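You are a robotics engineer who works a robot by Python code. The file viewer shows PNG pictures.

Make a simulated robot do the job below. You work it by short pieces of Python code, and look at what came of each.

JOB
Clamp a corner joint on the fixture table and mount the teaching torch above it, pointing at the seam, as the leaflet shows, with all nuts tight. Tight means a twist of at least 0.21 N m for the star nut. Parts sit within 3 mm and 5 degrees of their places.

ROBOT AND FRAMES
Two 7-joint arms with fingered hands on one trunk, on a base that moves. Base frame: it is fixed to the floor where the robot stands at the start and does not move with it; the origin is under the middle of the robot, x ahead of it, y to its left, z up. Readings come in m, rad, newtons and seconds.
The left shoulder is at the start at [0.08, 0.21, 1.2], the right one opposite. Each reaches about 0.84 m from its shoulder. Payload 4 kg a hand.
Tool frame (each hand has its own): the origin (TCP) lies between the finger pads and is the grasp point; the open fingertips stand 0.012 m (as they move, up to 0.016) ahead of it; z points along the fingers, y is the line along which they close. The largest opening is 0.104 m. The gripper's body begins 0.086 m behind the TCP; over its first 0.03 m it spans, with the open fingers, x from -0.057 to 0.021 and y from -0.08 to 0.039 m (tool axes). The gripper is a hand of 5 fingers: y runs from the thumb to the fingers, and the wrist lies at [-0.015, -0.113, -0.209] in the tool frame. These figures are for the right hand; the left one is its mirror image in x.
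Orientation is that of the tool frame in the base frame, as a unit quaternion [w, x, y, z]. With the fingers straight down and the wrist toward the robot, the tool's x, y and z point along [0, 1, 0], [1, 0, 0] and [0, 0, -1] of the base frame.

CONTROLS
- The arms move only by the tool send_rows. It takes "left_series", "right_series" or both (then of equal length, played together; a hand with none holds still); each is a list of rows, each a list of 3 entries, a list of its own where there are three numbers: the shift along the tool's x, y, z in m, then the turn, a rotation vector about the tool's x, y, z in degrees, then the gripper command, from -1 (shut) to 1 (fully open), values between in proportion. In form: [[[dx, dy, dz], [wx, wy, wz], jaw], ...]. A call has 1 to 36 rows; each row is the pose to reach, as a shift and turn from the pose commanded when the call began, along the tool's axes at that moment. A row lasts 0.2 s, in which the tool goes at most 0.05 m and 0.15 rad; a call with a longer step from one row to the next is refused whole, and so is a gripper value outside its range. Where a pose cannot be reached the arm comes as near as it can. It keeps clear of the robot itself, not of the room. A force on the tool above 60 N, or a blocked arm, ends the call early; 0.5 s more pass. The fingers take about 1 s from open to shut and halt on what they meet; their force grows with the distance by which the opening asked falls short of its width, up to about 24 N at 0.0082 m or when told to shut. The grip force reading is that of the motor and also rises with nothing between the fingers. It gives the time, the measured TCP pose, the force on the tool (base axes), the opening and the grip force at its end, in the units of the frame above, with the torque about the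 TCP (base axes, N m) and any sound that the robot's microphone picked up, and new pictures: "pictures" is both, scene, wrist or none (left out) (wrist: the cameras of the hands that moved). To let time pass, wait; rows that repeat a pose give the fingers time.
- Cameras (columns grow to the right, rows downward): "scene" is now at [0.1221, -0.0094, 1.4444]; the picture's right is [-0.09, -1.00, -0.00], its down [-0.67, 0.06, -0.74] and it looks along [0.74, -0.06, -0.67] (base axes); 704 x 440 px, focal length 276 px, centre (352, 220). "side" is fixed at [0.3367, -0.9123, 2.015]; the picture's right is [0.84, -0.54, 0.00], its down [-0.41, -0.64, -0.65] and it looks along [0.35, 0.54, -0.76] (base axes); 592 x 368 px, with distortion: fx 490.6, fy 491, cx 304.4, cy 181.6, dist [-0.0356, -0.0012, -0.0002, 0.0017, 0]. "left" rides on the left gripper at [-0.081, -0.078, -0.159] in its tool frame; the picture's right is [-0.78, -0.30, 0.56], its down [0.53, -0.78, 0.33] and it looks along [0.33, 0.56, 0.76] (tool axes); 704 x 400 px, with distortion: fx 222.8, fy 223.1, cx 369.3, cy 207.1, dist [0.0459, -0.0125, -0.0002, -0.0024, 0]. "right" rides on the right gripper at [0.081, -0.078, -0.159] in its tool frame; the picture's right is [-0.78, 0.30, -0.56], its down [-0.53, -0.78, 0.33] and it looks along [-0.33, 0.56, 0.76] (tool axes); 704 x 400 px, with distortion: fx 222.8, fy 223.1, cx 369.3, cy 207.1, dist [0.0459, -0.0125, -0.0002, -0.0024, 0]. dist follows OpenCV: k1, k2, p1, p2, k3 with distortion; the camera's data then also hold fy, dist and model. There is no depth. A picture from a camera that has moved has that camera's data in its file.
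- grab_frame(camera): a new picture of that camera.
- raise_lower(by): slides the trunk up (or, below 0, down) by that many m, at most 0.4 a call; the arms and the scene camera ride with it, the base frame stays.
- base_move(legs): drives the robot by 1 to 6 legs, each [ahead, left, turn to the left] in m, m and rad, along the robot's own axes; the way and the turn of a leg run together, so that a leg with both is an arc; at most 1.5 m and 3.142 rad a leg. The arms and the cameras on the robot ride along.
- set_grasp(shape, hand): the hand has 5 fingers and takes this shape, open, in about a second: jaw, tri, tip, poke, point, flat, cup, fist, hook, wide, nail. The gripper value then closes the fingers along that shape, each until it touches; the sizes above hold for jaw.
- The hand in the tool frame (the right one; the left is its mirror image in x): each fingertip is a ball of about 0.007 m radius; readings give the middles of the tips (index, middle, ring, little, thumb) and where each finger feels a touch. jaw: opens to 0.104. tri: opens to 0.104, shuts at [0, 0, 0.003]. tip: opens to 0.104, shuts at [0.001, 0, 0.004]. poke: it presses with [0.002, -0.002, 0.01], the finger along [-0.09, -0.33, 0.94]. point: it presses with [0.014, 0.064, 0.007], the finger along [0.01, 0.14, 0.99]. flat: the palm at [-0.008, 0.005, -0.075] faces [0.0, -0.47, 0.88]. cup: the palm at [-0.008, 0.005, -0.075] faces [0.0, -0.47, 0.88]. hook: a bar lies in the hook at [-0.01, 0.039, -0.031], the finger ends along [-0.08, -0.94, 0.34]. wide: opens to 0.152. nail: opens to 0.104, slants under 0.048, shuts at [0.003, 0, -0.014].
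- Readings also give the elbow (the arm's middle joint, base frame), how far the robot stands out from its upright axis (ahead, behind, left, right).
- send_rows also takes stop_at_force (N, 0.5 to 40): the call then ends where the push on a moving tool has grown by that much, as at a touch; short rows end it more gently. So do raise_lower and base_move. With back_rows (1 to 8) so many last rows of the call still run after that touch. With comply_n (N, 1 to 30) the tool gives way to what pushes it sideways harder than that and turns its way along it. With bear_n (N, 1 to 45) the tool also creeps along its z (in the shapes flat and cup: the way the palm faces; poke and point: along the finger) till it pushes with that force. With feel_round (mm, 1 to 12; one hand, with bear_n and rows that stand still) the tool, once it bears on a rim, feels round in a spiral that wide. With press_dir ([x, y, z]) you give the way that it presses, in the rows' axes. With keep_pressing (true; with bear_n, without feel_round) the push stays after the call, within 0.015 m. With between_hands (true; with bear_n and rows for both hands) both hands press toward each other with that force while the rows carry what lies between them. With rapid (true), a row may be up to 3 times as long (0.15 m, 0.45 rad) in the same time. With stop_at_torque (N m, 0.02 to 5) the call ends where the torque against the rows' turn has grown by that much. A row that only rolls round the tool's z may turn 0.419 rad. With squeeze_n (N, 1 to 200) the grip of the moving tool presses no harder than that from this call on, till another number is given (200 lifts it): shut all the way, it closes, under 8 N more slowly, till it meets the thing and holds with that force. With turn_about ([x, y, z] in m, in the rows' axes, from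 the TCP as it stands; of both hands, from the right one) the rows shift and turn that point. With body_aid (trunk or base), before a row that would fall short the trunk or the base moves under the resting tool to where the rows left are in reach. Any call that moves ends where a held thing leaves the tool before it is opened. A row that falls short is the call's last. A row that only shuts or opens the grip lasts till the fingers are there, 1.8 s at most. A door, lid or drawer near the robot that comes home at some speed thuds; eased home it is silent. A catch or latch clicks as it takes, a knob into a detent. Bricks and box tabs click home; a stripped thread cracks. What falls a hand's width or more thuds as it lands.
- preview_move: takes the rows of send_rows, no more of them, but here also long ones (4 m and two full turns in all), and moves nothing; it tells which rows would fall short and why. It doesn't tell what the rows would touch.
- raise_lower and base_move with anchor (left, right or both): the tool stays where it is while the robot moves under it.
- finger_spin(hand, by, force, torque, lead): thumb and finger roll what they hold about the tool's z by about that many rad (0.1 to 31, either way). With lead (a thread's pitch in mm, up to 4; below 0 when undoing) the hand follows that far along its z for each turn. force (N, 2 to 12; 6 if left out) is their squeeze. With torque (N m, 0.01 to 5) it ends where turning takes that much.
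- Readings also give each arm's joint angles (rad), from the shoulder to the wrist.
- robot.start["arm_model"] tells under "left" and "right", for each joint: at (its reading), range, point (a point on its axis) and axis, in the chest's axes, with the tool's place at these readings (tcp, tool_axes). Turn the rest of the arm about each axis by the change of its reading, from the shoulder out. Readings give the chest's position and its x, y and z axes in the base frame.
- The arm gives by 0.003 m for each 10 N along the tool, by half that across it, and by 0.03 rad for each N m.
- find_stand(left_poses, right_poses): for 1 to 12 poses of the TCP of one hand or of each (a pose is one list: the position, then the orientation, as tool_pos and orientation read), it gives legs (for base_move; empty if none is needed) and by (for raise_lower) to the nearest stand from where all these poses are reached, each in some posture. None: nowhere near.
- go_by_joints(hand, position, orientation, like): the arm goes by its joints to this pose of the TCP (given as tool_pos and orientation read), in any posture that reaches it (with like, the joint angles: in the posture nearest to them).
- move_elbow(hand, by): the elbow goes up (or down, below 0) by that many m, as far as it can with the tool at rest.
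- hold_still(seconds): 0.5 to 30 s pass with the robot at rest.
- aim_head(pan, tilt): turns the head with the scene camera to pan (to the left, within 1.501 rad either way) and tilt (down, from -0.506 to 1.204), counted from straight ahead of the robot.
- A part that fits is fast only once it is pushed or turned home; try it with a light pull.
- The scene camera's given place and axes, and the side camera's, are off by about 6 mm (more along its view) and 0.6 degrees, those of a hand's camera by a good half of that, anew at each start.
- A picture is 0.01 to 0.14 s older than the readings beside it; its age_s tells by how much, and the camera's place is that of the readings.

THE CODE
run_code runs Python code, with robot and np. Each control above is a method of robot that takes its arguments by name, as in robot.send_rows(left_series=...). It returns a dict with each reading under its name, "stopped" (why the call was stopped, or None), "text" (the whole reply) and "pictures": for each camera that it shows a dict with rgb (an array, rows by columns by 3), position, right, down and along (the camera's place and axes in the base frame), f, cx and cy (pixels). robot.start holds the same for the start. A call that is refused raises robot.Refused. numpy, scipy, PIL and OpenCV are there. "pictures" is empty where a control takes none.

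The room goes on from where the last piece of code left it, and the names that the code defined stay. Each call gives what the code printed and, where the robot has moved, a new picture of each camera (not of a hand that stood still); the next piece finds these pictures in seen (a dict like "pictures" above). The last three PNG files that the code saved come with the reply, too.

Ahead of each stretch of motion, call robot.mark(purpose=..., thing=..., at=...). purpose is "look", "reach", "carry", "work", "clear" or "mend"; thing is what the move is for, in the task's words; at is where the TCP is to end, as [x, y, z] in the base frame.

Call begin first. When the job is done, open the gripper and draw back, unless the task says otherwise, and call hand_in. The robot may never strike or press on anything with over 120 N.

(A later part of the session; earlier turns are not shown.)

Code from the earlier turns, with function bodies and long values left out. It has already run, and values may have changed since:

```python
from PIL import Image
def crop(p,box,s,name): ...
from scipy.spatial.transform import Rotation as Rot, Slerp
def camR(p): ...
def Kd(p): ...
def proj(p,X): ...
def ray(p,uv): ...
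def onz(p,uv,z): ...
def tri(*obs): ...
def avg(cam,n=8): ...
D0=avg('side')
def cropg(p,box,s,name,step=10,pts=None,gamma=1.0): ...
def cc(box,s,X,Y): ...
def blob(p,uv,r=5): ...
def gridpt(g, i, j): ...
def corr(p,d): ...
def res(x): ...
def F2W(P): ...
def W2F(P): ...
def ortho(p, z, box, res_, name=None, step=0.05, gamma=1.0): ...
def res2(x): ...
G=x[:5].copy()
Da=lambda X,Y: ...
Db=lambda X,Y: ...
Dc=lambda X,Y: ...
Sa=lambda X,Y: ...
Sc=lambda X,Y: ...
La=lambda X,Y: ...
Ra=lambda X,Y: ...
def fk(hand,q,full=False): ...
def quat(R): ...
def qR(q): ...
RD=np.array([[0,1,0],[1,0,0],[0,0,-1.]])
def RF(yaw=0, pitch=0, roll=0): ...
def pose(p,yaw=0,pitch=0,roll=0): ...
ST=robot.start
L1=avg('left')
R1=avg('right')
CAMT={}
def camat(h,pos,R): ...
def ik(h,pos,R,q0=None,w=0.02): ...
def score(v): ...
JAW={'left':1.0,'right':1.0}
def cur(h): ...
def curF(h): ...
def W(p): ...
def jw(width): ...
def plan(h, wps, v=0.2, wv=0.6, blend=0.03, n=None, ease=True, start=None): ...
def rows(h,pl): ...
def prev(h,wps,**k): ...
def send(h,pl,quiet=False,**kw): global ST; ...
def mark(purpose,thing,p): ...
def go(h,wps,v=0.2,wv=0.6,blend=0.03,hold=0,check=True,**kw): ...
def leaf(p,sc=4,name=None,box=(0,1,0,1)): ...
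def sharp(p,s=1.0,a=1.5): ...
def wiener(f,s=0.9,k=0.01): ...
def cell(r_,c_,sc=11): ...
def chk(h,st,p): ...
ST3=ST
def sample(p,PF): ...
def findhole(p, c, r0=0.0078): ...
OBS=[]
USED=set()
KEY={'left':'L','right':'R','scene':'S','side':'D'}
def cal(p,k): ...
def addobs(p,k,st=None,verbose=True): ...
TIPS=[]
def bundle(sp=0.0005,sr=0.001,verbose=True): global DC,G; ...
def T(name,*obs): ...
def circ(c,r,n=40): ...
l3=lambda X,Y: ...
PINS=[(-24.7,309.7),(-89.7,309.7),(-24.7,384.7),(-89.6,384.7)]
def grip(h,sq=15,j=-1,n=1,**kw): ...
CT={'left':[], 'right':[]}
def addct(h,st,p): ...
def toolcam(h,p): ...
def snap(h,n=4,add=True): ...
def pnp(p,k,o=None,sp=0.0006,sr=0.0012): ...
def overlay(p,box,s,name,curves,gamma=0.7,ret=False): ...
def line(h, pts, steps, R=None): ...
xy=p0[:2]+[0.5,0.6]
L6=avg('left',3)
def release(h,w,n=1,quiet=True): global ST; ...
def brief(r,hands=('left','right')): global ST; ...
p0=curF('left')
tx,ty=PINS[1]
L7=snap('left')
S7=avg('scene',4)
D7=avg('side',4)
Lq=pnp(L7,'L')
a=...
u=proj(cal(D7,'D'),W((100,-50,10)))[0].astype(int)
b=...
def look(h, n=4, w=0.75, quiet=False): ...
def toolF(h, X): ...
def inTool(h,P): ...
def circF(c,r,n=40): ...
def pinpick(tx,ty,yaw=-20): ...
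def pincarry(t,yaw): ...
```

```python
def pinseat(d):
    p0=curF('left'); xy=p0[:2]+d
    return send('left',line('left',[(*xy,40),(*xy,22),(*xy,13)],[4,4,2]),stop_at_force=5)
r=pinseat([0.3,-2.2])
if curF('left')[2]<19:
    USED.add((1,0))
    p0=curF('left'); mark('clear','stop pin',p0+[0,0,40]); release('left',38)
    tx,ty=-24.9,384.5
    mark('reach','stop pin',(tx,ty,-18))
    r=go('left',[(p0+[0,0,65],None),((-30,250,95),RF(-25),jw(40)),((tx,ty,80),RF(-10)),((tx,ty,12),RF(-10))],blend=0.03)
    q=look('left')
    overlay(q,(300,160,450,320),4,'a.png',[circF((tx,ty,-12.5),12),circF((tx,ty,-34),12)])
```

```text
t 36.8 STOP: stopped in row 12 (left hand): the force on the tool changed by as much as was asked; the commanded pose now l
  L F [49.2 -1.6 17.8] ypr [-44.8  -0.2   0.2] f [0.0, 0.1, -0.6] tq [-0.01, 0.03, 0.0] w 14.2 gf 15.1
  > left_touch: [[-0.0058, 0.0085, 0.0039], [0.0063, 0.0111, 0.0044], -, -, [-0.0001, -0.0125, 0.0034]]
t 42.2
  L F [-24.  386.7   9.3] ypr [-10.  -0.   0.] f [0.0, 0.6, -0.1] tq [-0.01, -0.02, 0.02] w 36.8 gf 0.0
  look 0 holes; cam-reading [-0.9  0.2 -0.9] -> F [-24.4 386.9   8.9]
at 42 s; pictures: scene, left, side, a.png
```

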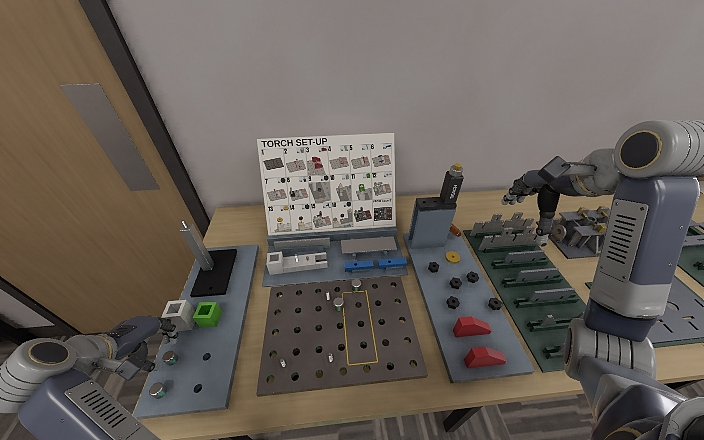

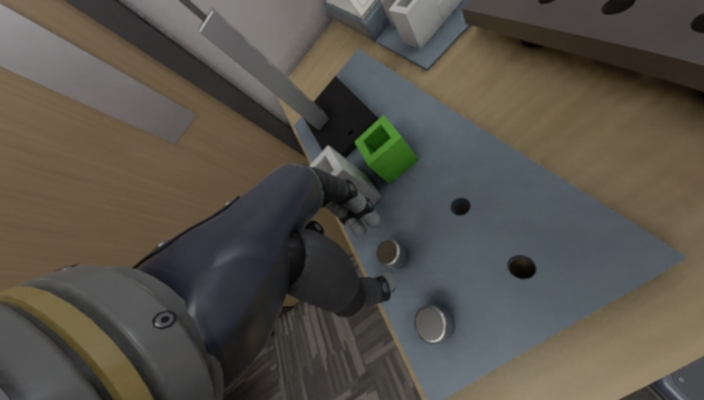

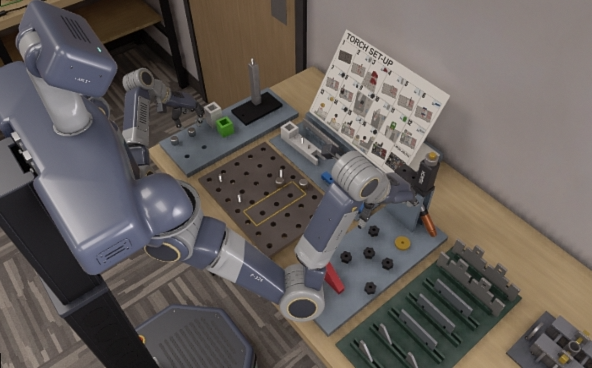

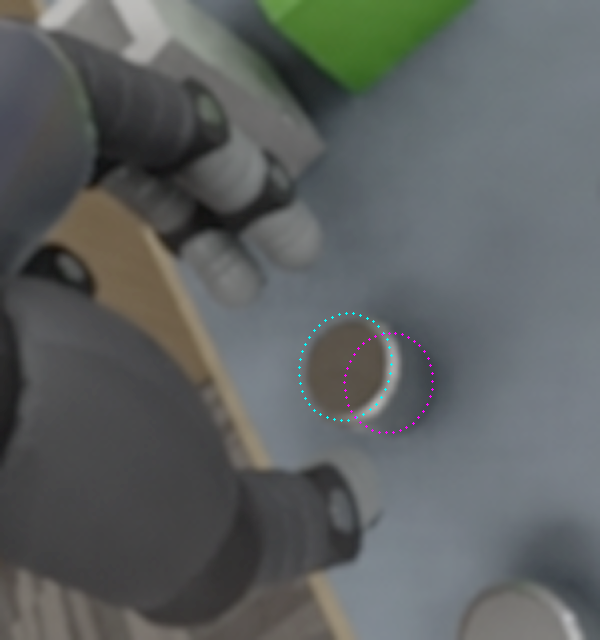

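```python
def onF(q,uv,z): return W2F(onz(q,uv,W((0,0,z))[2]))*1000
c=onF(q,[(387.6,251.8)],-12.5)[0]; print(c); LSP=q
def pinpick(tx,ty,yaw=-20):
    send('left',line('left',[(tx,ty,-8),(tx,ty,-18.5)],[10,6],R=RF(yaw)),quiet=True)
    grip('left',15,n=1)
pinpick(c[0],c[1],-10)
q=pincarry((-99.5,-51.6),-45)
```

```text
[-26.8118 383.1617 -12.5   ]
t 44.8
  L F [-26.7 381.9 -17.8] ypr [-10.  -0.   0.] f [1.8, -2.2, 0.5] tq [-0.01, -0.03, -0.05] w 14.3 gf 14.5
  > left_touch: [[-0.0047, 0.0091, 0.004], [0.0077, 0.0126, 0.0039], -, -, [0.0008, -0.0104, 0.0029]]
  tips [[-8.7, 11.6, 3.7], [9.9, 17.4, 3.0], [0.0, -15.0, 2.9]]
t 49.1
  L F [-101.2  -51.6   50.1] ypr [-44.9  -0.   -0.1] f [0.0, -0.2, -0.9] tq [-0.02, 0.01, 0.0] w 13.2 gf 15.2
  > left_touch: [[-0.0051, 0.0084, 0.0041], [0.0069, 0.0139, 0.0035], -, -, [0.0014, -0.0099, 0.0027]]
  look 10 holes; cam-reading [ 0.4 -0.3  0.1] -> F [-101.   -51.9   50.2]
pin at [-101.6071  -50.2389   55.1634]
at 49 s; pictures: scene, left, side, a.png
```

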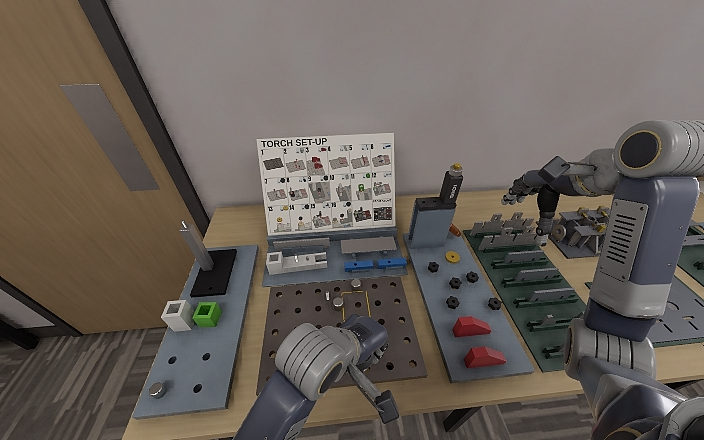

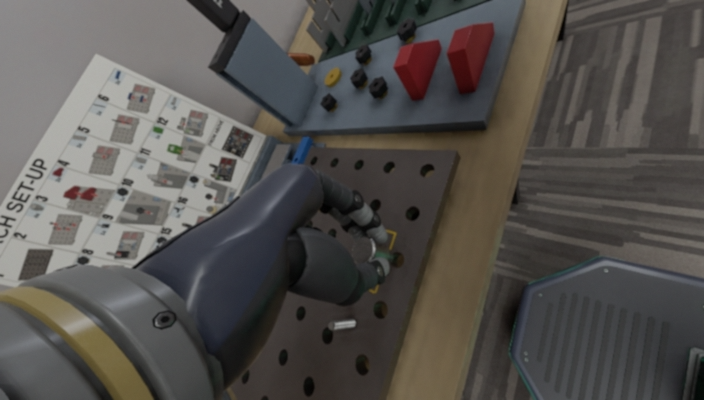

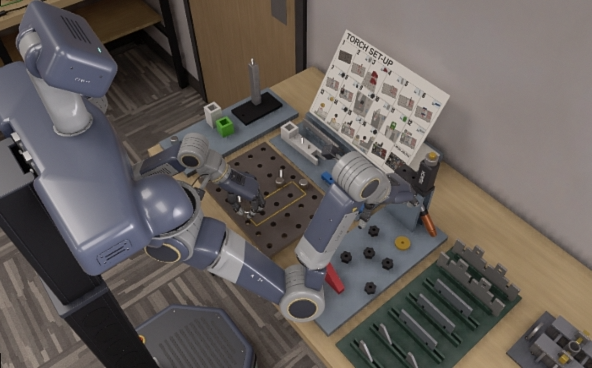

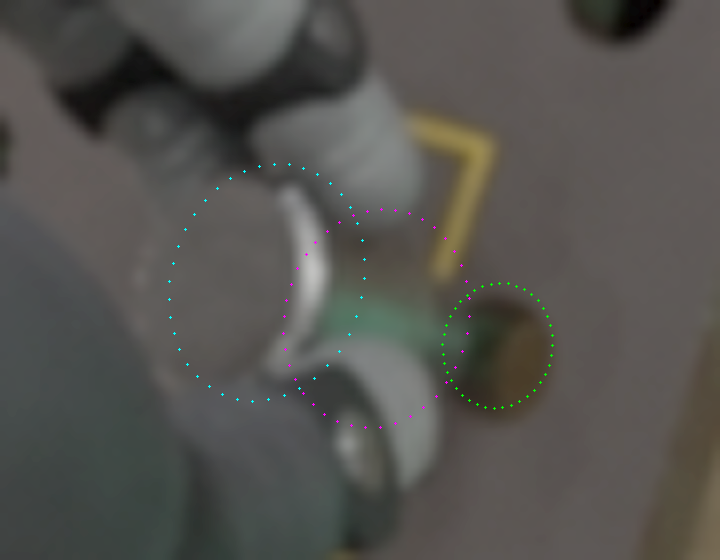

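```python
o=OBS[-1]; print(np.c_[o['X'][:,:2]*1000,proj(q,F2W(o['X']))-o['U']])
q=look('left',8)
o=OBS[-1]; print(np.c_[o['X'][:,:2]*1000,proj(q,F2W(o['X']))-o['U']])
c=toolF('left',(3.5,0.3,-5)); c2=toolF('left',(3.5,0.3,17)); print(c)
overlay(q,(335,215,425,285),10,'a.png',[circF(c,12),circF(c2,12),circF((-100,-50,0),7.75)],gamma=0.6)
D8=avg('side',6); u=proj(cal(D8,'D'),W(c))[0].astype(int); overlay(cal(D8,'D'),(u[0]-20,u[1]-20,u[0]+20,u[1]+25),14,'b.png',[circF(c,12),circF(c2,12),circF((-100,-50,0),7.75)])
```

```text
[[-100.     -100.       -0.1731   -0.0629]
 [-100.        0.        0.061    -0.0247]
 [-100.       50.        0.0255    0.0066]
 [ -50.     -150.        0.1352    0.0701]
 [ -50.       50.        0.0601   -0.1478]
 [   0.     -150.        0.0096   -0.1428]
 [   0.       50.       -0.1148    0.0715]
 [   0.      100.       -0.0548    0.1075]
 [  50.     -150.        0.0012    0.0011]
 [ 100.     -150.        0.0089    0.0392]]
  look 10 holes; cam-reading [ 0.1 -0.1  0.1] -> F [-100.9  -51.9   50.2]
[[-100.     -100.       -0.1621   -0.0629]
 [-100.        0.        0.0581   -0.0189]
 [-100.       50.        0.0272    0.0138]
 [ -50.     -150.        0.1372    0.0694]
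 [ -50.       50.        0.053    -0.1547]
 [   0.     -150.        0.0066   -0.14  ]
 [   0.       50.       -0.113     0.0636]
 [   0.      100.       -0.0465    0.1   ]
 [  50.     -150.        0.0095   -0.0125]
 [ 100.     -150.       -0.0102    0.0577]]
[-98.2228 -49.6799  55.1952]
at 49 s; pictures: a.png, b.png
```

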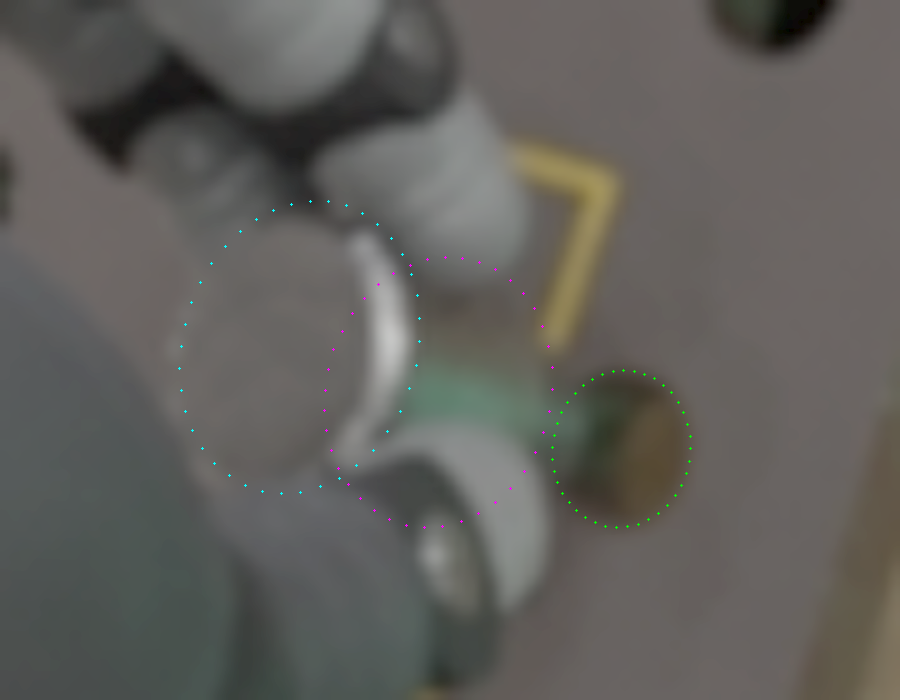

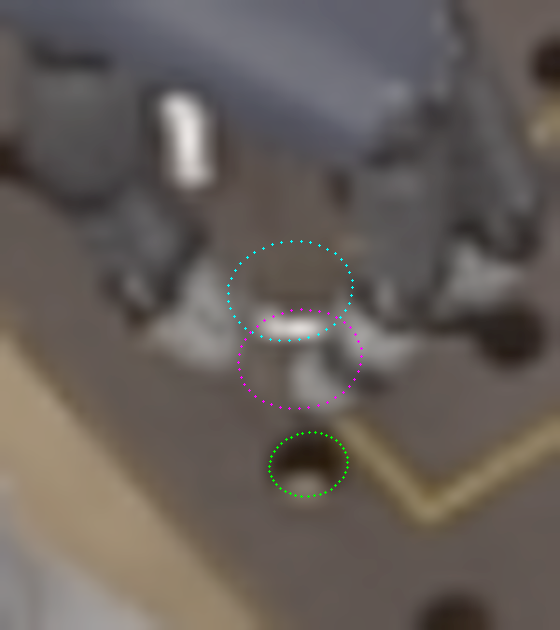

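```python
r=pinseat([-1.8,-0.3])
if curF('left')[2]<19:
    USED.add((-2,-1))
    p0=curF('left'); mark('clear','stop pin',p0+[0,0,40]); release('left',40)
    tx,ty=-89.8,384.7
    mark('reach','stop pin',(tx,ty,-18))
    r=go('left',[(p0+[0,0,70],None),((-85,250,95),RF(-25),jw(42)),((tx,ty,70),RF(-10)),((tx,ty,12),RF(-10))],blend=0.03)
    q=look('left')
    overlay(q,(300,160,450,320),4,'a.png',[circF((tx,ty,-12.5),12),circF((tx,ty,-34),12)])
```

```text
t 52.1 STOP: stopped in row 13 (left hand): the force on the tool changed by as much as was asked; the commanded pose now l
  L F [-104.   -53.    20.1] ypr [-45.    0.1  -0.2] f [0.2, -2.1, 0.1] tq [-0.05, 0.0, -0.01] w 13.2 gf 15.1
  > left_touch: [[-0.0042, 0.0077, 0.0036], [0.0074, 0.0136, 0.0037], -, -, [0.0012, -0.0098, 0.0033]]
at 52 s; pictures: scene, left, side
```

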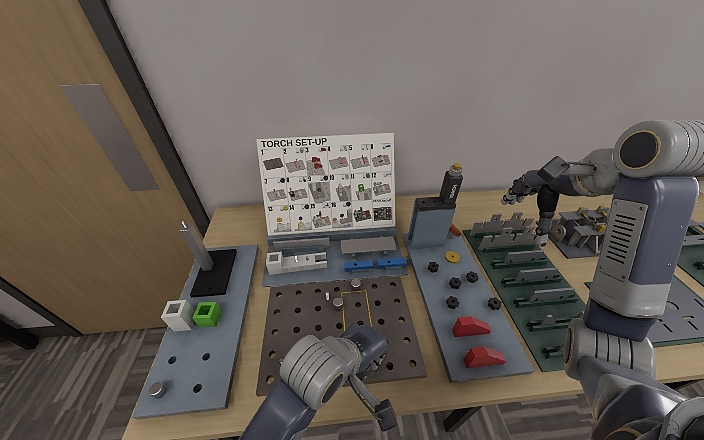

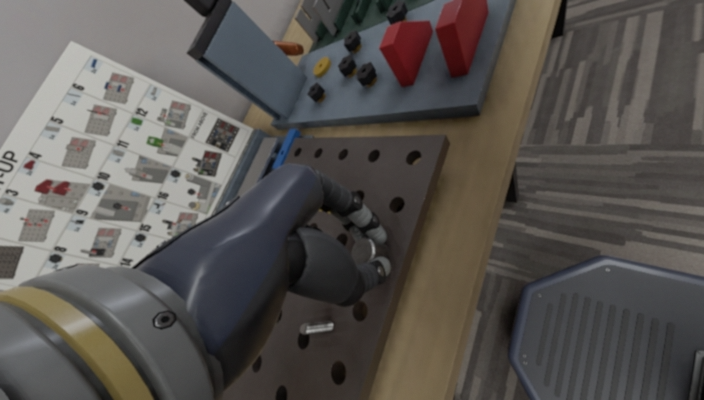

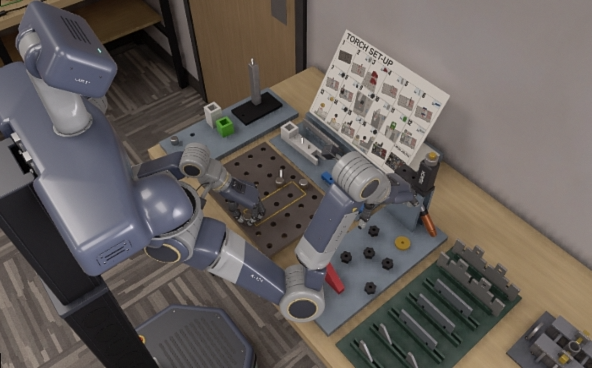

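```python
USED.add((-2,-1))
p0=curF('left'); mark('clear','stop pin',p0+[0,0,40]); release('left',40)
tx,ty=-89.8,384.7
mark('reach','stop pin',(tx,ty,-18))
r=go('left',[(p0+[0,0,70],None),((-85,250,95),RF(-25),jw(42)),((tx,ty,70),RF(-10)),((tx,ty,12),RF(-10))],blend=0.03)
q=look('left')
overlay(q,(300,160,450,320),4,'a.png',[circF((tx,ty,-12.5),12),circF((tx,ty,-34),12)])
def fixedview(cam,P,half,s,curves,name=None,n=4,gamma=0.7):
    p=cal(avg(cam,n),KEY[cam]); u=proj(p,W(P))[0].astype(int); hh,ww=p['rgb'].shape[:2]
    return overlay(p,(max(0,u[0]-half[0]),max(0,u[1]-half[1]),min(ww,u[0]+half[0]),min(hh,u[1]+half[1])),s,name,curves,gamma)
pc=[np.vstack([circF((x_,y_,22),12,16) for x_,y_ in ((100,-50),(50,0),(-100,-50))])]
fixedview('scene',(0,-30,10),(40,55),8,pc,'b.png')
```

```text
t 57.5
  L F [-87.4 384.5  11.3] ypr [-10.  -0.   0.] f [0.9, 0.1, 1.0] tq [0.0, -0.01, 0.0] w 40.8 gf 0.0
  look 0 holes; cam-reading [-2.7 -0.3 -1.3] -> F [-88.7 384.5  10.7]
at 57 s; pictures: scene, left, side, a.png, b.png
```

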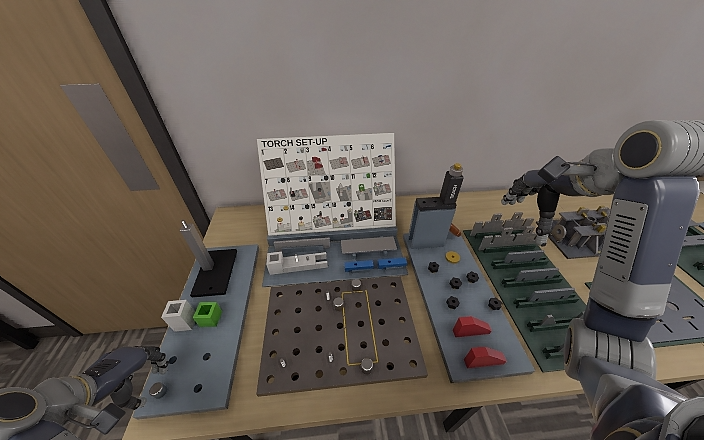

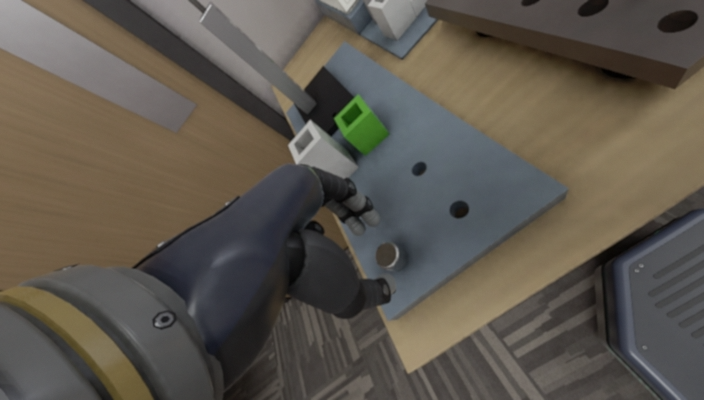

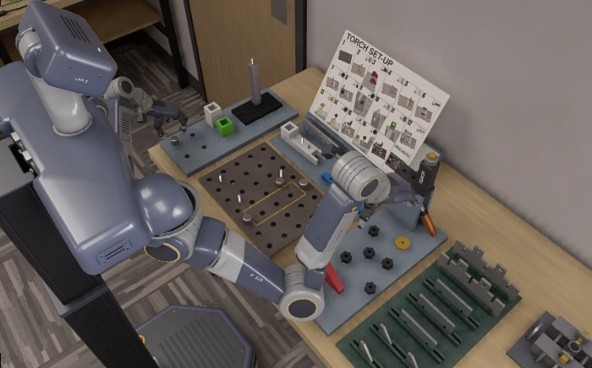

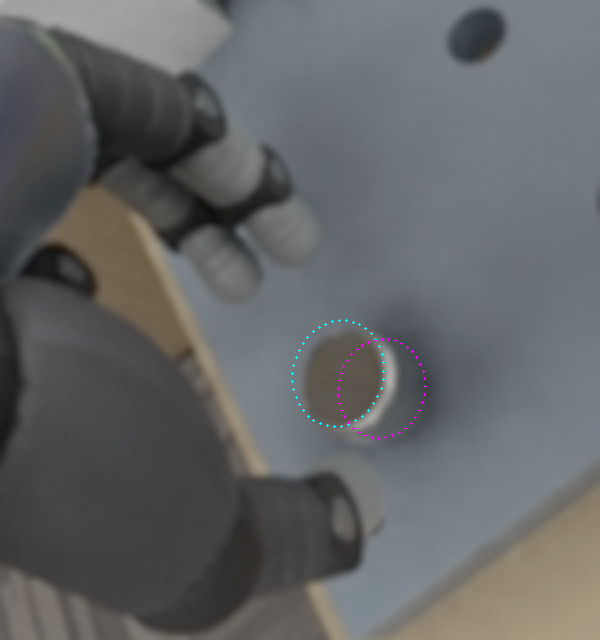

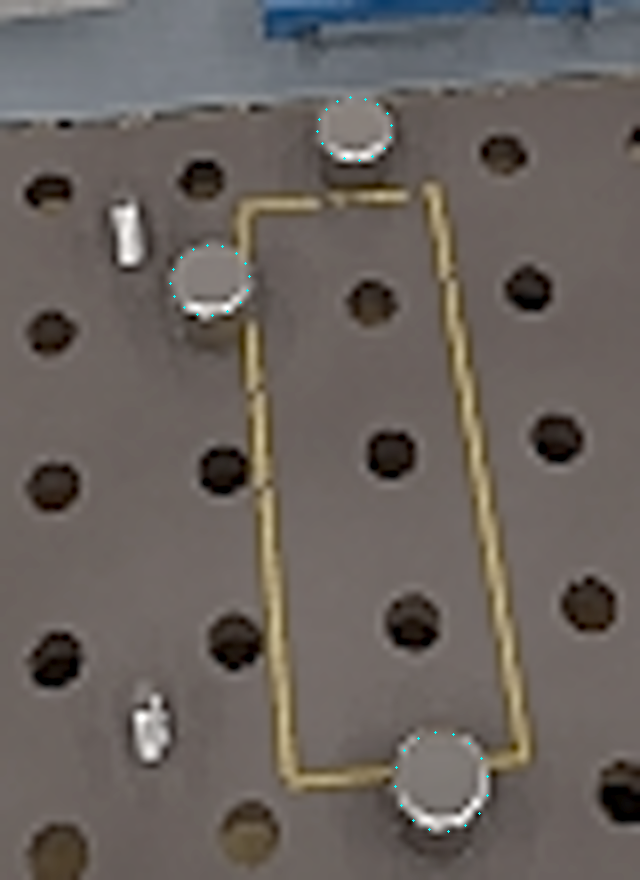

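```python
def seeF(h,uv,z,q=None):
    # pixel -> F point at height z, through the hand's current pose estimate
    tc=toolcam(h,L1 if h=='left' else R1); p0,R0_=cur(h); c=dict(tc); c['position']=p0+R0_@tc['position']; c['right'],c['down'],c['along']=(R0_@camR(tc)).T
    return onF(c,uv,z)
c=seeF('left',[(386.6,254.4)],-13)[0]; print(c)
pinpick(c[0],c[1],-10)
q=pincarry((-48.5,-0.7),0)
```

```text
[-91.0339 383.6114 -13.    ]
t 60.3
  L F [-90.5 383.5 -17.9] ypr [-10.   -0.1   0.1] f [0.0, -0.6, -0.3] tq [0.02, 0.0, 0.01] w 17.8 gf 11.0
  > left_touch: [[-0.0065, 0.0093, 0.0024], [0.0064, 0.0111, 0.0043], -, -, [-0.0004, -0.0118, 0.0036]]
  tips [[-9.3, 14.5, 3.1], [8.2, 16.0, 3.8], [-0.2, -17.5, 3.3]]
t 64.2
  L F [-48.2  -0.2  48.2] ypr [-0.1  0.3 -0.5] f [0.4, -0.4, -0.3] tq [-0.03, 0.0, 0.02] w 16.3 gf 15.2
  > left_touch: [[-0.005, 0.0103, 0.0028], [0.0082, 0.0115, 0.0035], -, -, [0.0011, -0.011, 0.003]]
  look 17 holes; cam-reading [-0.3 -0.1  0.9] -> F [-48.4  -0.2  48.9]
pin at [-50.0638   0.5015  53.8448]
at 64 s; pictures: scene, left, side, a.png
```

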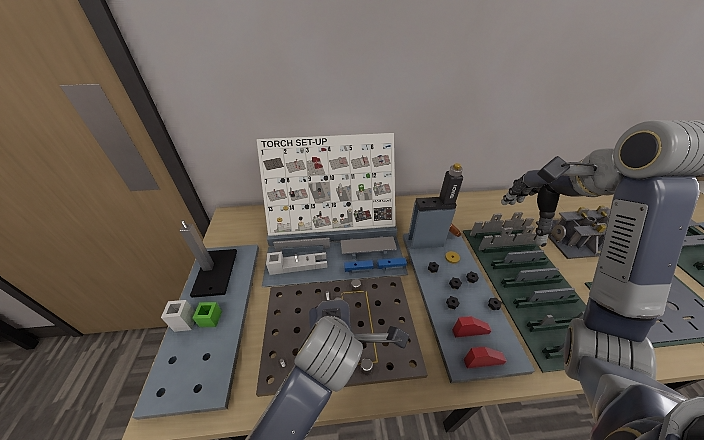

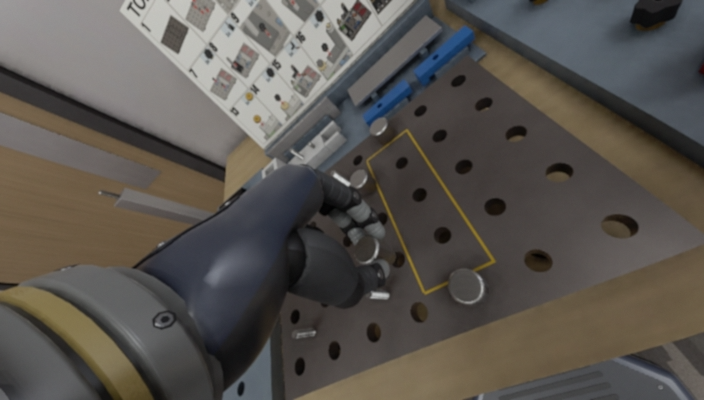

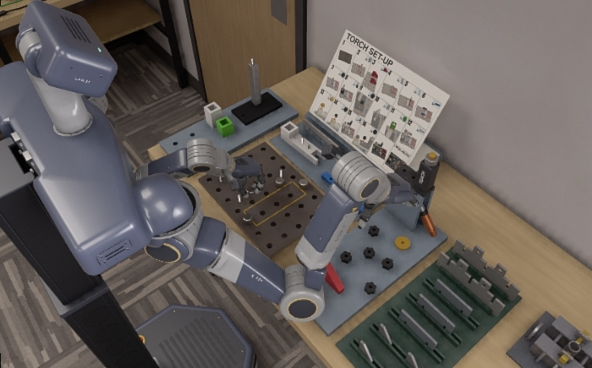

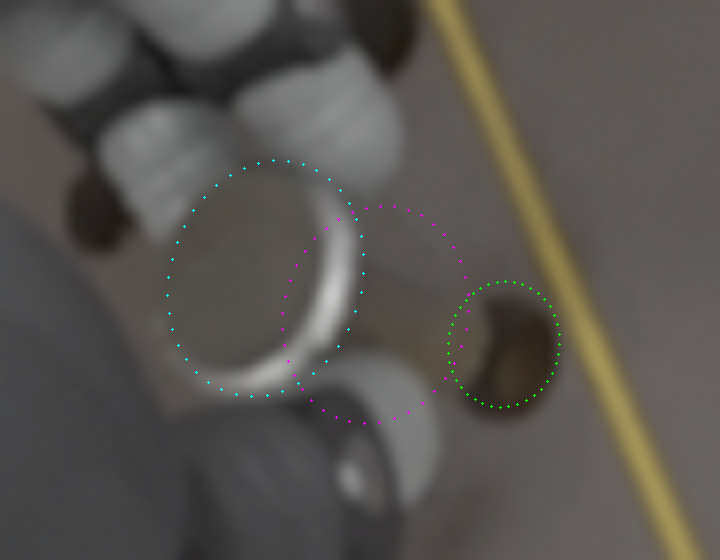

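```python
r=pinseat([-0.2,-1.2])
if curF('left')[2]<21:
    USED.add((-1,0))
    p0=curF('left'); mark('clear','stop pin',(100,230,140)); release('left',38)
    r=go('left',[(p0+[0,0,70],None),((100,230,140),RF(-10),jw(34))],blend=0.03)
    bundle()
    S9=cal(avg('scene',8),'S'); D9=cal(avg('side',8),'D'); R9=look('right',8)
    cropg(S9,(440,305,520,380),12,'a.png'); cropg(R9,(100,280,280,400),6,'b.png');cropg(D0,(285,245,355,320),12,'c.png')
```

```text
t 67.4 STOP: stopped in row 13 (left hand): the force on the tool changed by as much as was asked; the commanded pose now l
  L F [-50.   -2.5  18. ] ypr [-0.1  0.1 -0.5] f [0.5, 0.1, 0.9] tq [0.01, 0.05, 0.0] w 17.7 gf 14.5
  > left_touch: [[-0.0045, 0.0093, 0.003], [0.0075, 0.0105, 0.0032], -, -, [0.0005, -0.0121, 0.0031]]
t 71.4
  L F [100.  229.1 141.8] ypr [-9.7 -0.2  0.3] f [0.7, 0.2, 0.1] tq [-0.01, 0.02, -0.01] w 34.3 gf 0.0
G [ 0.7366 -0.1017  0.9051  0.1081  0.05  ] 6.192162499084276 med 0.20518289421679015
S [-10.9   0.8  -6.9 -12.   11.1   9. ]
D [-0.2  0.6 -1.4 -2.7  4.6  1.8]
L [-0.3  0.5  5.4 -5.7  7.1 -2.4]
R [0.6 3.3 1.9 1.  4.4 0.6]
   L 9 [-0.   1.  -0.   0.  -0.1  0.3]
   S 21 [-0.  -0.  -0.  -0.1  0.1  0.1]
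   L 4 [ 0.4 -0.  -0.2  0.1  0.3  0.2]
   L 11 [ 0.2  0.   0.6 -0.3  0.1 -0.4]
   L 9 [-0.  -0.1 -0.2 -0.4  0.2 -0.5]
   L 9 [-0.  -0.1 -0.2 -0.4  0.2 -0.5]
   L 17 [-0.8  0.2  0.  -0.3 -0.1  0.1]
   L 10 [ 0.1 -0.2 -0.1  0.1 -0.1 -0.2]
   L 10 [ 0.1 -0.2 -0.1  0.1 -0.1 -0.2]
   L 17 [ 0.  -0.1  0.2  0.6 -0.2  0.6]
  look 9 holes; cam-reading [ 0.2 -0.4  0.2] -> F [  54.  -374.   258.9]
at 71 s; pictures: scene, left, side, a.png, b.png, c.png
```

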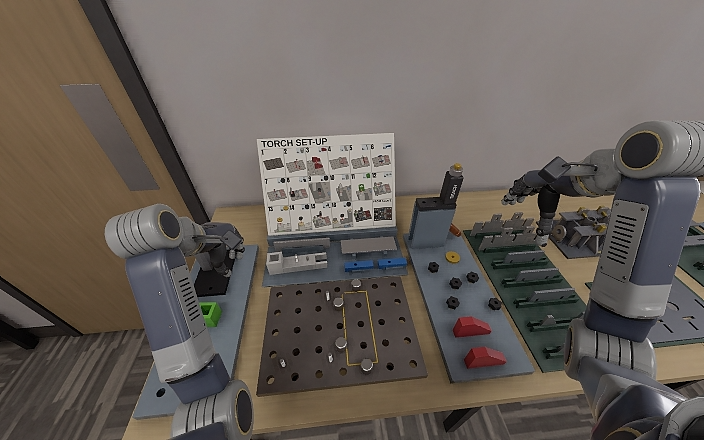

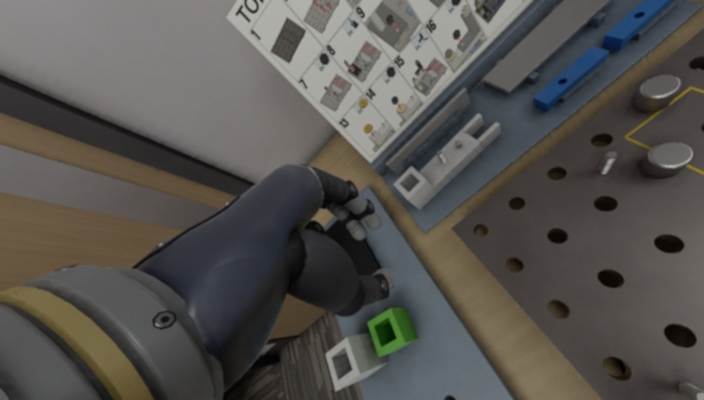

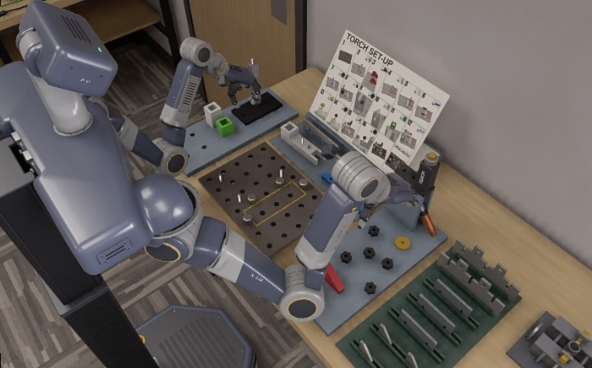

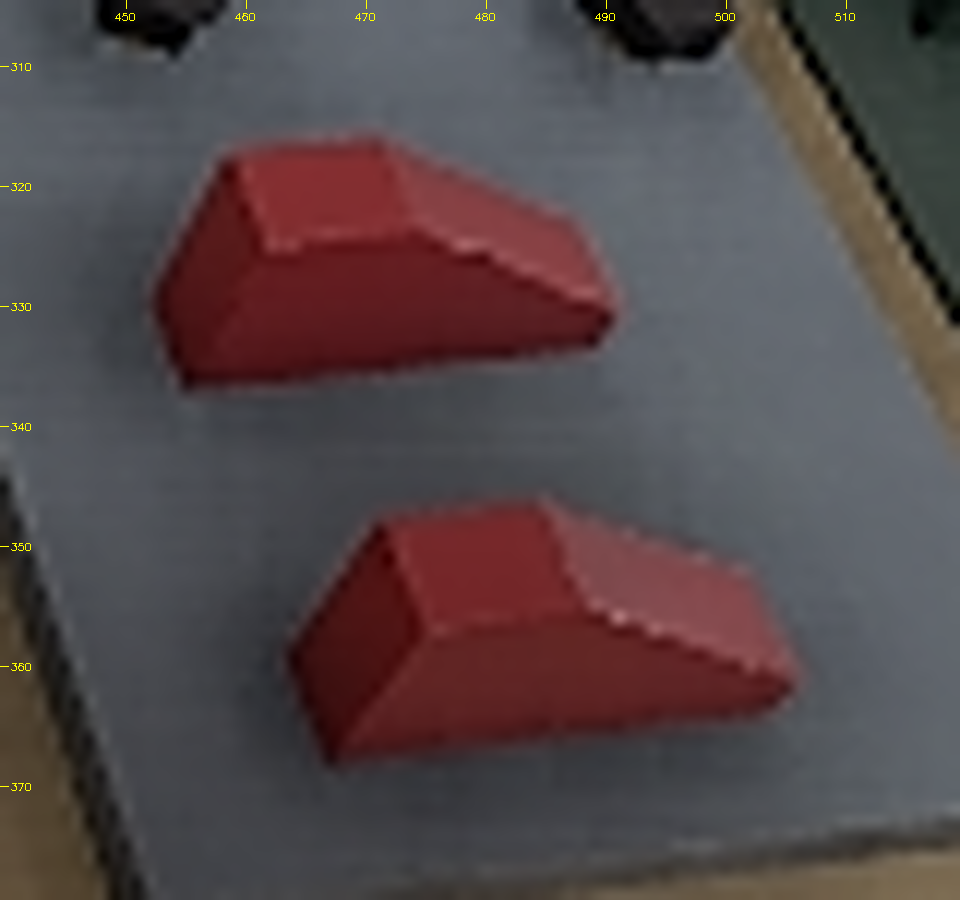

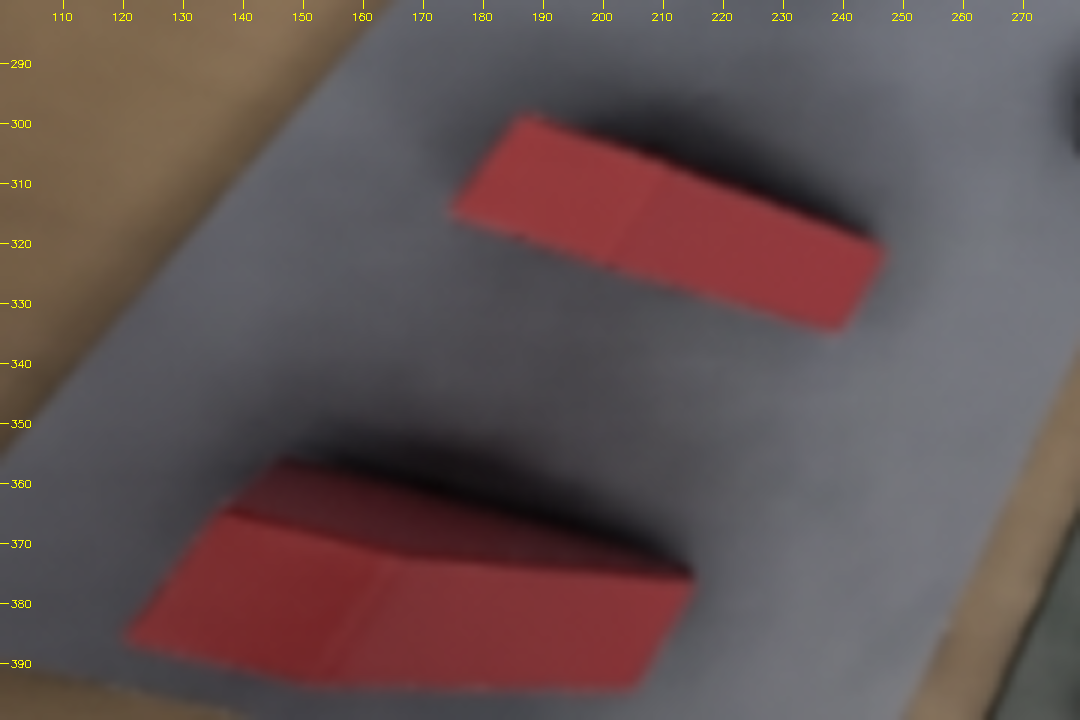

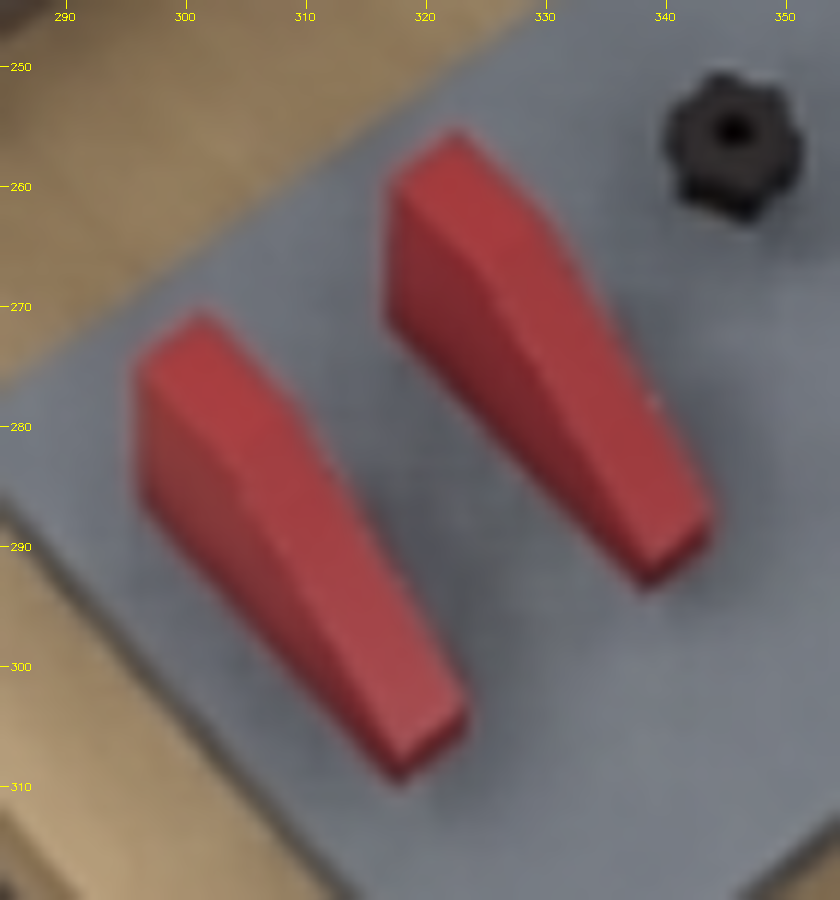

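```python
D=cal(D0,'D')
s9=lambda X,Y:(S9,cc((440,305),12,X,Y)); r9=lambda X,Y:(R9,cc((100,280),6,X,Y)); d0=lambda X,Y:(D,cc((285,245),12,X,Y))
T('far top fl',s9(224,153),r9(521,113),d0(457,127))
T('far top nl',s9(268,250),r9(448,213),d0(388,178))
T('far top fr',s9(380,135),r9(675,168),d0(548,210))
T('far top nr',s9(420,231),r9(610,267),d0(480,265))
T('far tail f',s9(575,218),r9(888,245),d0(717,512))
T('far tail n',s9(622,308),r9(838,335),d0(648,572))
T('far bot nl',s9(185,391),d0(385,322))
T('far bot nr',s9(597,349),d0(645,597))
T('near top fl',s9(381,519),r9(223,511),d0(203,308))
T('near top nl',s9(428,634),r9(122,639),d0(133,362))
T('near tail f',s9(748,569),r9(696,580),d0(471,703))
T('near tail n',s9(802,679),r9(637,690),d0(400,765))
T('near bot nl',s9(332,770),d0(138,502))
T('near bot fl',s9(286,660),r9(283,459))
T('near bot nr',s9(765,715),d0(400,787))
```

```text
far top fl [ -20.5 -275.5   25.6]  res [ 0.  -0.  -0.  -0.1 -0.   0. ]
far top nl [ -40.3 -276.    26. ]  res [-0.  -0.1 -0.2  0.   0.   0.1]
far top fr [ -20.8 -305.7   29.1]  res [ 0.1 -0.4 -1.1 -0.1  0.1  0.4]
far top nr [ -40.1 -306.    27.9]  res [ 0.3 -0.2 -1.1 -0.4  0.1  0.3]
far tail f [ -19.8 -362.3  -20.1]  res [-0.   0.2  0.2  0.1  0.1 -0.2]
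far tail n [ -40.  -362.9  -20.2]  res [ 0.2  0.7  0.5 -0.2  0.2 -0.5]
far bot nl [ -39.5 -276.1  -35.1]  res [-0. -0. -0.  0.]
far bot nr [ -39.9 -362.5  -34.8]  res [ 0.  0.  0. -0.]
near top fl [ -90.9 -276.1   26.8]  res [ 0.  -0.  -0.6  0.1  0.1  0.1]
near top nl [-110.1 -276.    26. ]  res [-0.1 -0.1 -0.   0.3  0.   0. ]
near tail f [ -90.1 -362.5  -19.6]  res [ 0.   0.2  0.4 -0.1 -0.  -0.1]
near tail n [-109.8 -363.4  -20.9]  res [ 0.1  0.3  0.3 -0.2  0.1 -0.2]
near bot nl [-110.6 -276.3  -34.3]  res [-0.1 -0.4 -0.2  0.2]
near bot fl [ -91.1 -276.5  -36.5]  res [ 0.1  0.  -0.  -0.1]
near bot nr [-109.1 -362.1  -36.2]  res [-0.1 -0.3 -0.2  0.2]
at 71 s; pictures: none, as the robot has not moved
```

```python
mark('reach','red square',(-100,-307,4))
r=robot.set_grasp(shape='tri',hand='right'); ST=r
r=go('right',[((-100,-307,130),RF(0),jw(46)),((-100,-307,52),RF(0),jw(42))],blend=0.04)
ST10=dict(ST); q=look('right',6); R10=q
def sq_model(x0,y0,z0,yaw=0):
    pr=np.array([(0,0),(0,61),(-30,61),(-87,15),(-87,0),(0,0)],float); P=[]
    for xx in (-10,10):
        for a,b in zip(pr[:-1],pr[1:]):
            for t in np.linspace(0,1,8): P.append((xx,*(a+(b-a)*t)))
    for a in pr: 
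        for xx in (-5,0,5): P.append((xx,*a))
    return W(np.array(P)@Rot.from_euler('z',yaw,degrees=True).as_matrix().T+[x0,y0,z0])
tipsW=lambda h: cur(h)[0]+np.array(ST[h+'_fingertips'])@cur(h)[1].T
overlay(q,(260,130,440,330),6,'a.png',[sq_model(-100,-276,-35),tipsW('right'),sq_model(-30,-276,-35)])
print(proj(q,tipsW('right')))
```

```text
t 75.4
  R F [ -99.2 -307.7   51.6] ypr [-0.  -0.1  0.1] f [-0.6, 0.8, -1.2] tq [-0.02, -0.01, 0.02] w 41.5 gf 0.1
  look 11 holes; cam-reading [ 0.3  2.5 -0.5] -> F [ -98.7 -305.8   51.2]
[[367.3579 215.6647]
 [380.7505 225.6231]
 [438.9216 257.1063]
 [457.5417 264.8404]
 [353.8629 280.4716]]
at 75 s; pictures: scene, right, side, a.png
```

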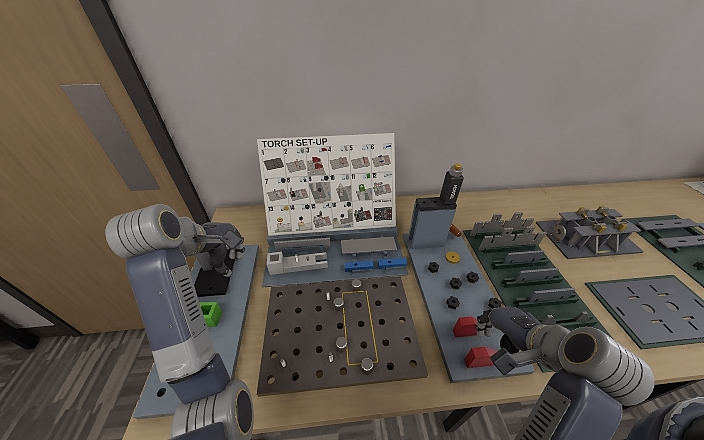

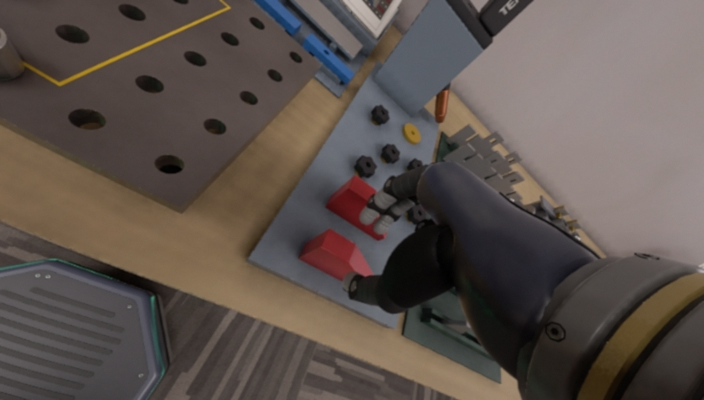

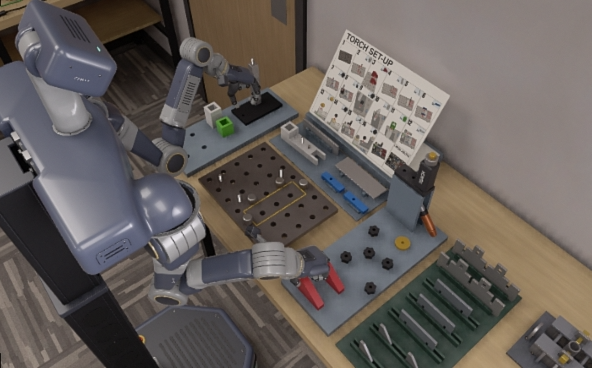

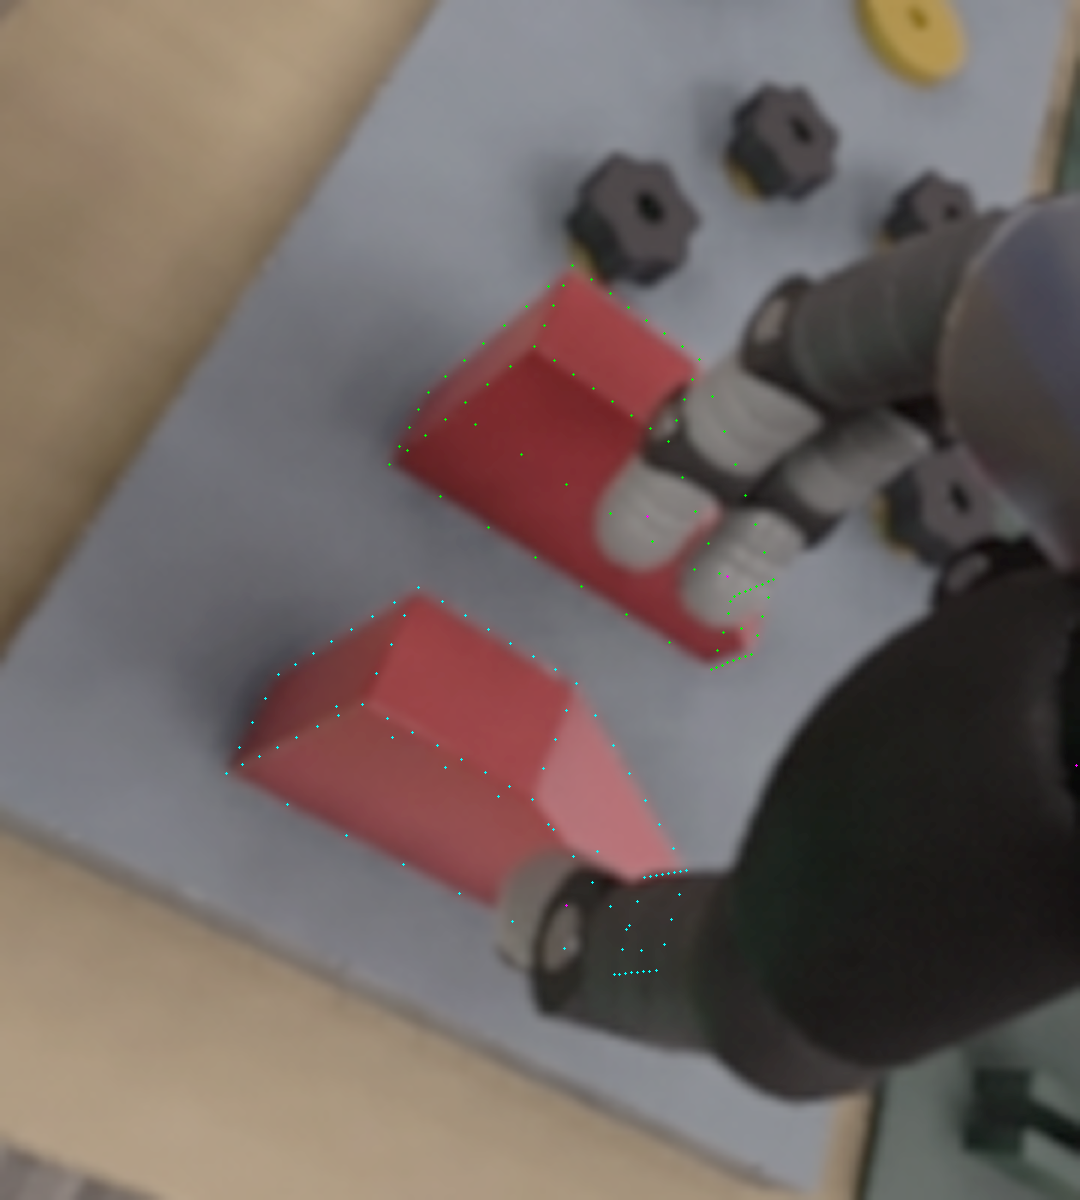

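```python
def nomcam(h):
    m=np.mean(CT[h],0); q={a:b for a,b in (L1 if h=='left' else R1).items() if a!='rgb'}; q['position']=m[:3]; q['right'],q['down'],q['along']=(CAMT[h][1]@Rot.from_rotvec(m[3:]).as_matrix()).T; return q
print(np.mean(CT['left'],0),np.std(CT['left'],0),np.mean(CT['right'],0),len(CT['right']))
# mirror symmetry of the nominal mounts
ml=np.mean(CT['left'],0); CT['right']+= [np.r_[ml[:3]*[-1,1,1],np.mean(CT['right'],0)[3:]]]*8
TIPS[:]=[('L',nomcam('left'),np.array(ST3['left_fingertips'])[:2],np.array([(371.3,217.6),(356.6,227.6)])),('R',nomcam('right'),np.array(ST['right_fingertips'])[:2],np.array([(367.0,216.3),(381.2,226.5)]))]
seenpos=[]; O2=[]
for o in OBS:
    key=tuple(np.round(o['p']['position'],4))+(o['k'],)
    if key not in seenpos: seenpos.append(key); O2.append(o)
OBS[:]=O2
bundle(sp=0.0006)
q=look('right',3)
send('right',line('right',[(-100,-307,30),(-100,-307,5)],[15,10],R=RF(0)),quiet=True)
r=grip('right',20)
q=look('right',3); SQ0=curF('right')
overlay(q,(280,180,440,320),5,'a.png',[sq_model(-100,-276,-35)])
```

```text
[-0.0817 -0.0782 -0.1595  0.0012  0.0001  0.002 ] [0.0006 0.0011 0.0008 0.0012 0.0012 0.0011] [ 0.0819 -0.078  -0.157   0.0001 -0.0002 -0.0011] 4
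G [ 0.7369 -0.1018  0.9047  0.108   0.05  ] 6.18710346440513 med 0.2052187998497743
S [-10.9   0.9  -6.3 -12.   11.1   9.1]
D [-0.1  0.6 -1.1 -2.7  4.7  1.8]
L [-0.3  0.4  6.  -5.6  7.2 -2.2]
R [-0.4  2.6  2.7  1.   4.9  0.4]
   L 9 [-0.   1.  -0.1  0.  -0.1  0.2]
   S 21 [-0.  -0.  -0.  -0.1  0.1  0.1]
   L 4 [ 0.5 -0.1 -0.2  0.   0.3  0.1]
   L 11 [ 0.2  0.1  0.5 -0.4  0.  -0.5]
   L 9 [-0.1 -0.1 -0.2 -0.5  0.2 -0.5]
   L 17 [-0.8  0.3 -0.  -0.3 -0.1 -0. ]
   L 10 [ 0.1 -0.1 -0.2  0.  -0.2 -0.2]
   L 17 [ 0.1 -0.2  0.1  0.5 -0.2  0.5]
   R 9 [ 0.  -0.1  0.5  0.3  0.2 -0.3]
   R 11 [-0.4 -0.5 -0.2  0.1 -0.1  0.3]
  look 11 holes; cam-reading [-0.   0.  -1.3] -> F [ -99.1 -305.7   50.7]
t 78.6
  R F [-101.6 -309.2    8.3] ypr [-0.  -0.1  0.1] f [0.7, -0.6, -0.5] tq [-0.01, -0.04, 0.01] w 16.4 gf 19.8
  > right_touch: [[0.0088, 0.0125, 0.004], [-0.0094, 0.013, 0.003], -, -, [0.0001, -0.0084, 0.002]]
  tips [[9.5, 16.4, 3.8], [-9.3, 16.7, 2.7], [-0.1, -12.8, 1.7]]
  look 7 holes; cam-reading [-0.7  0.3 -1.7] -> F [-102.  -308.9    7. ]
at 79 s; pictures: scene, right, side, a.png
```

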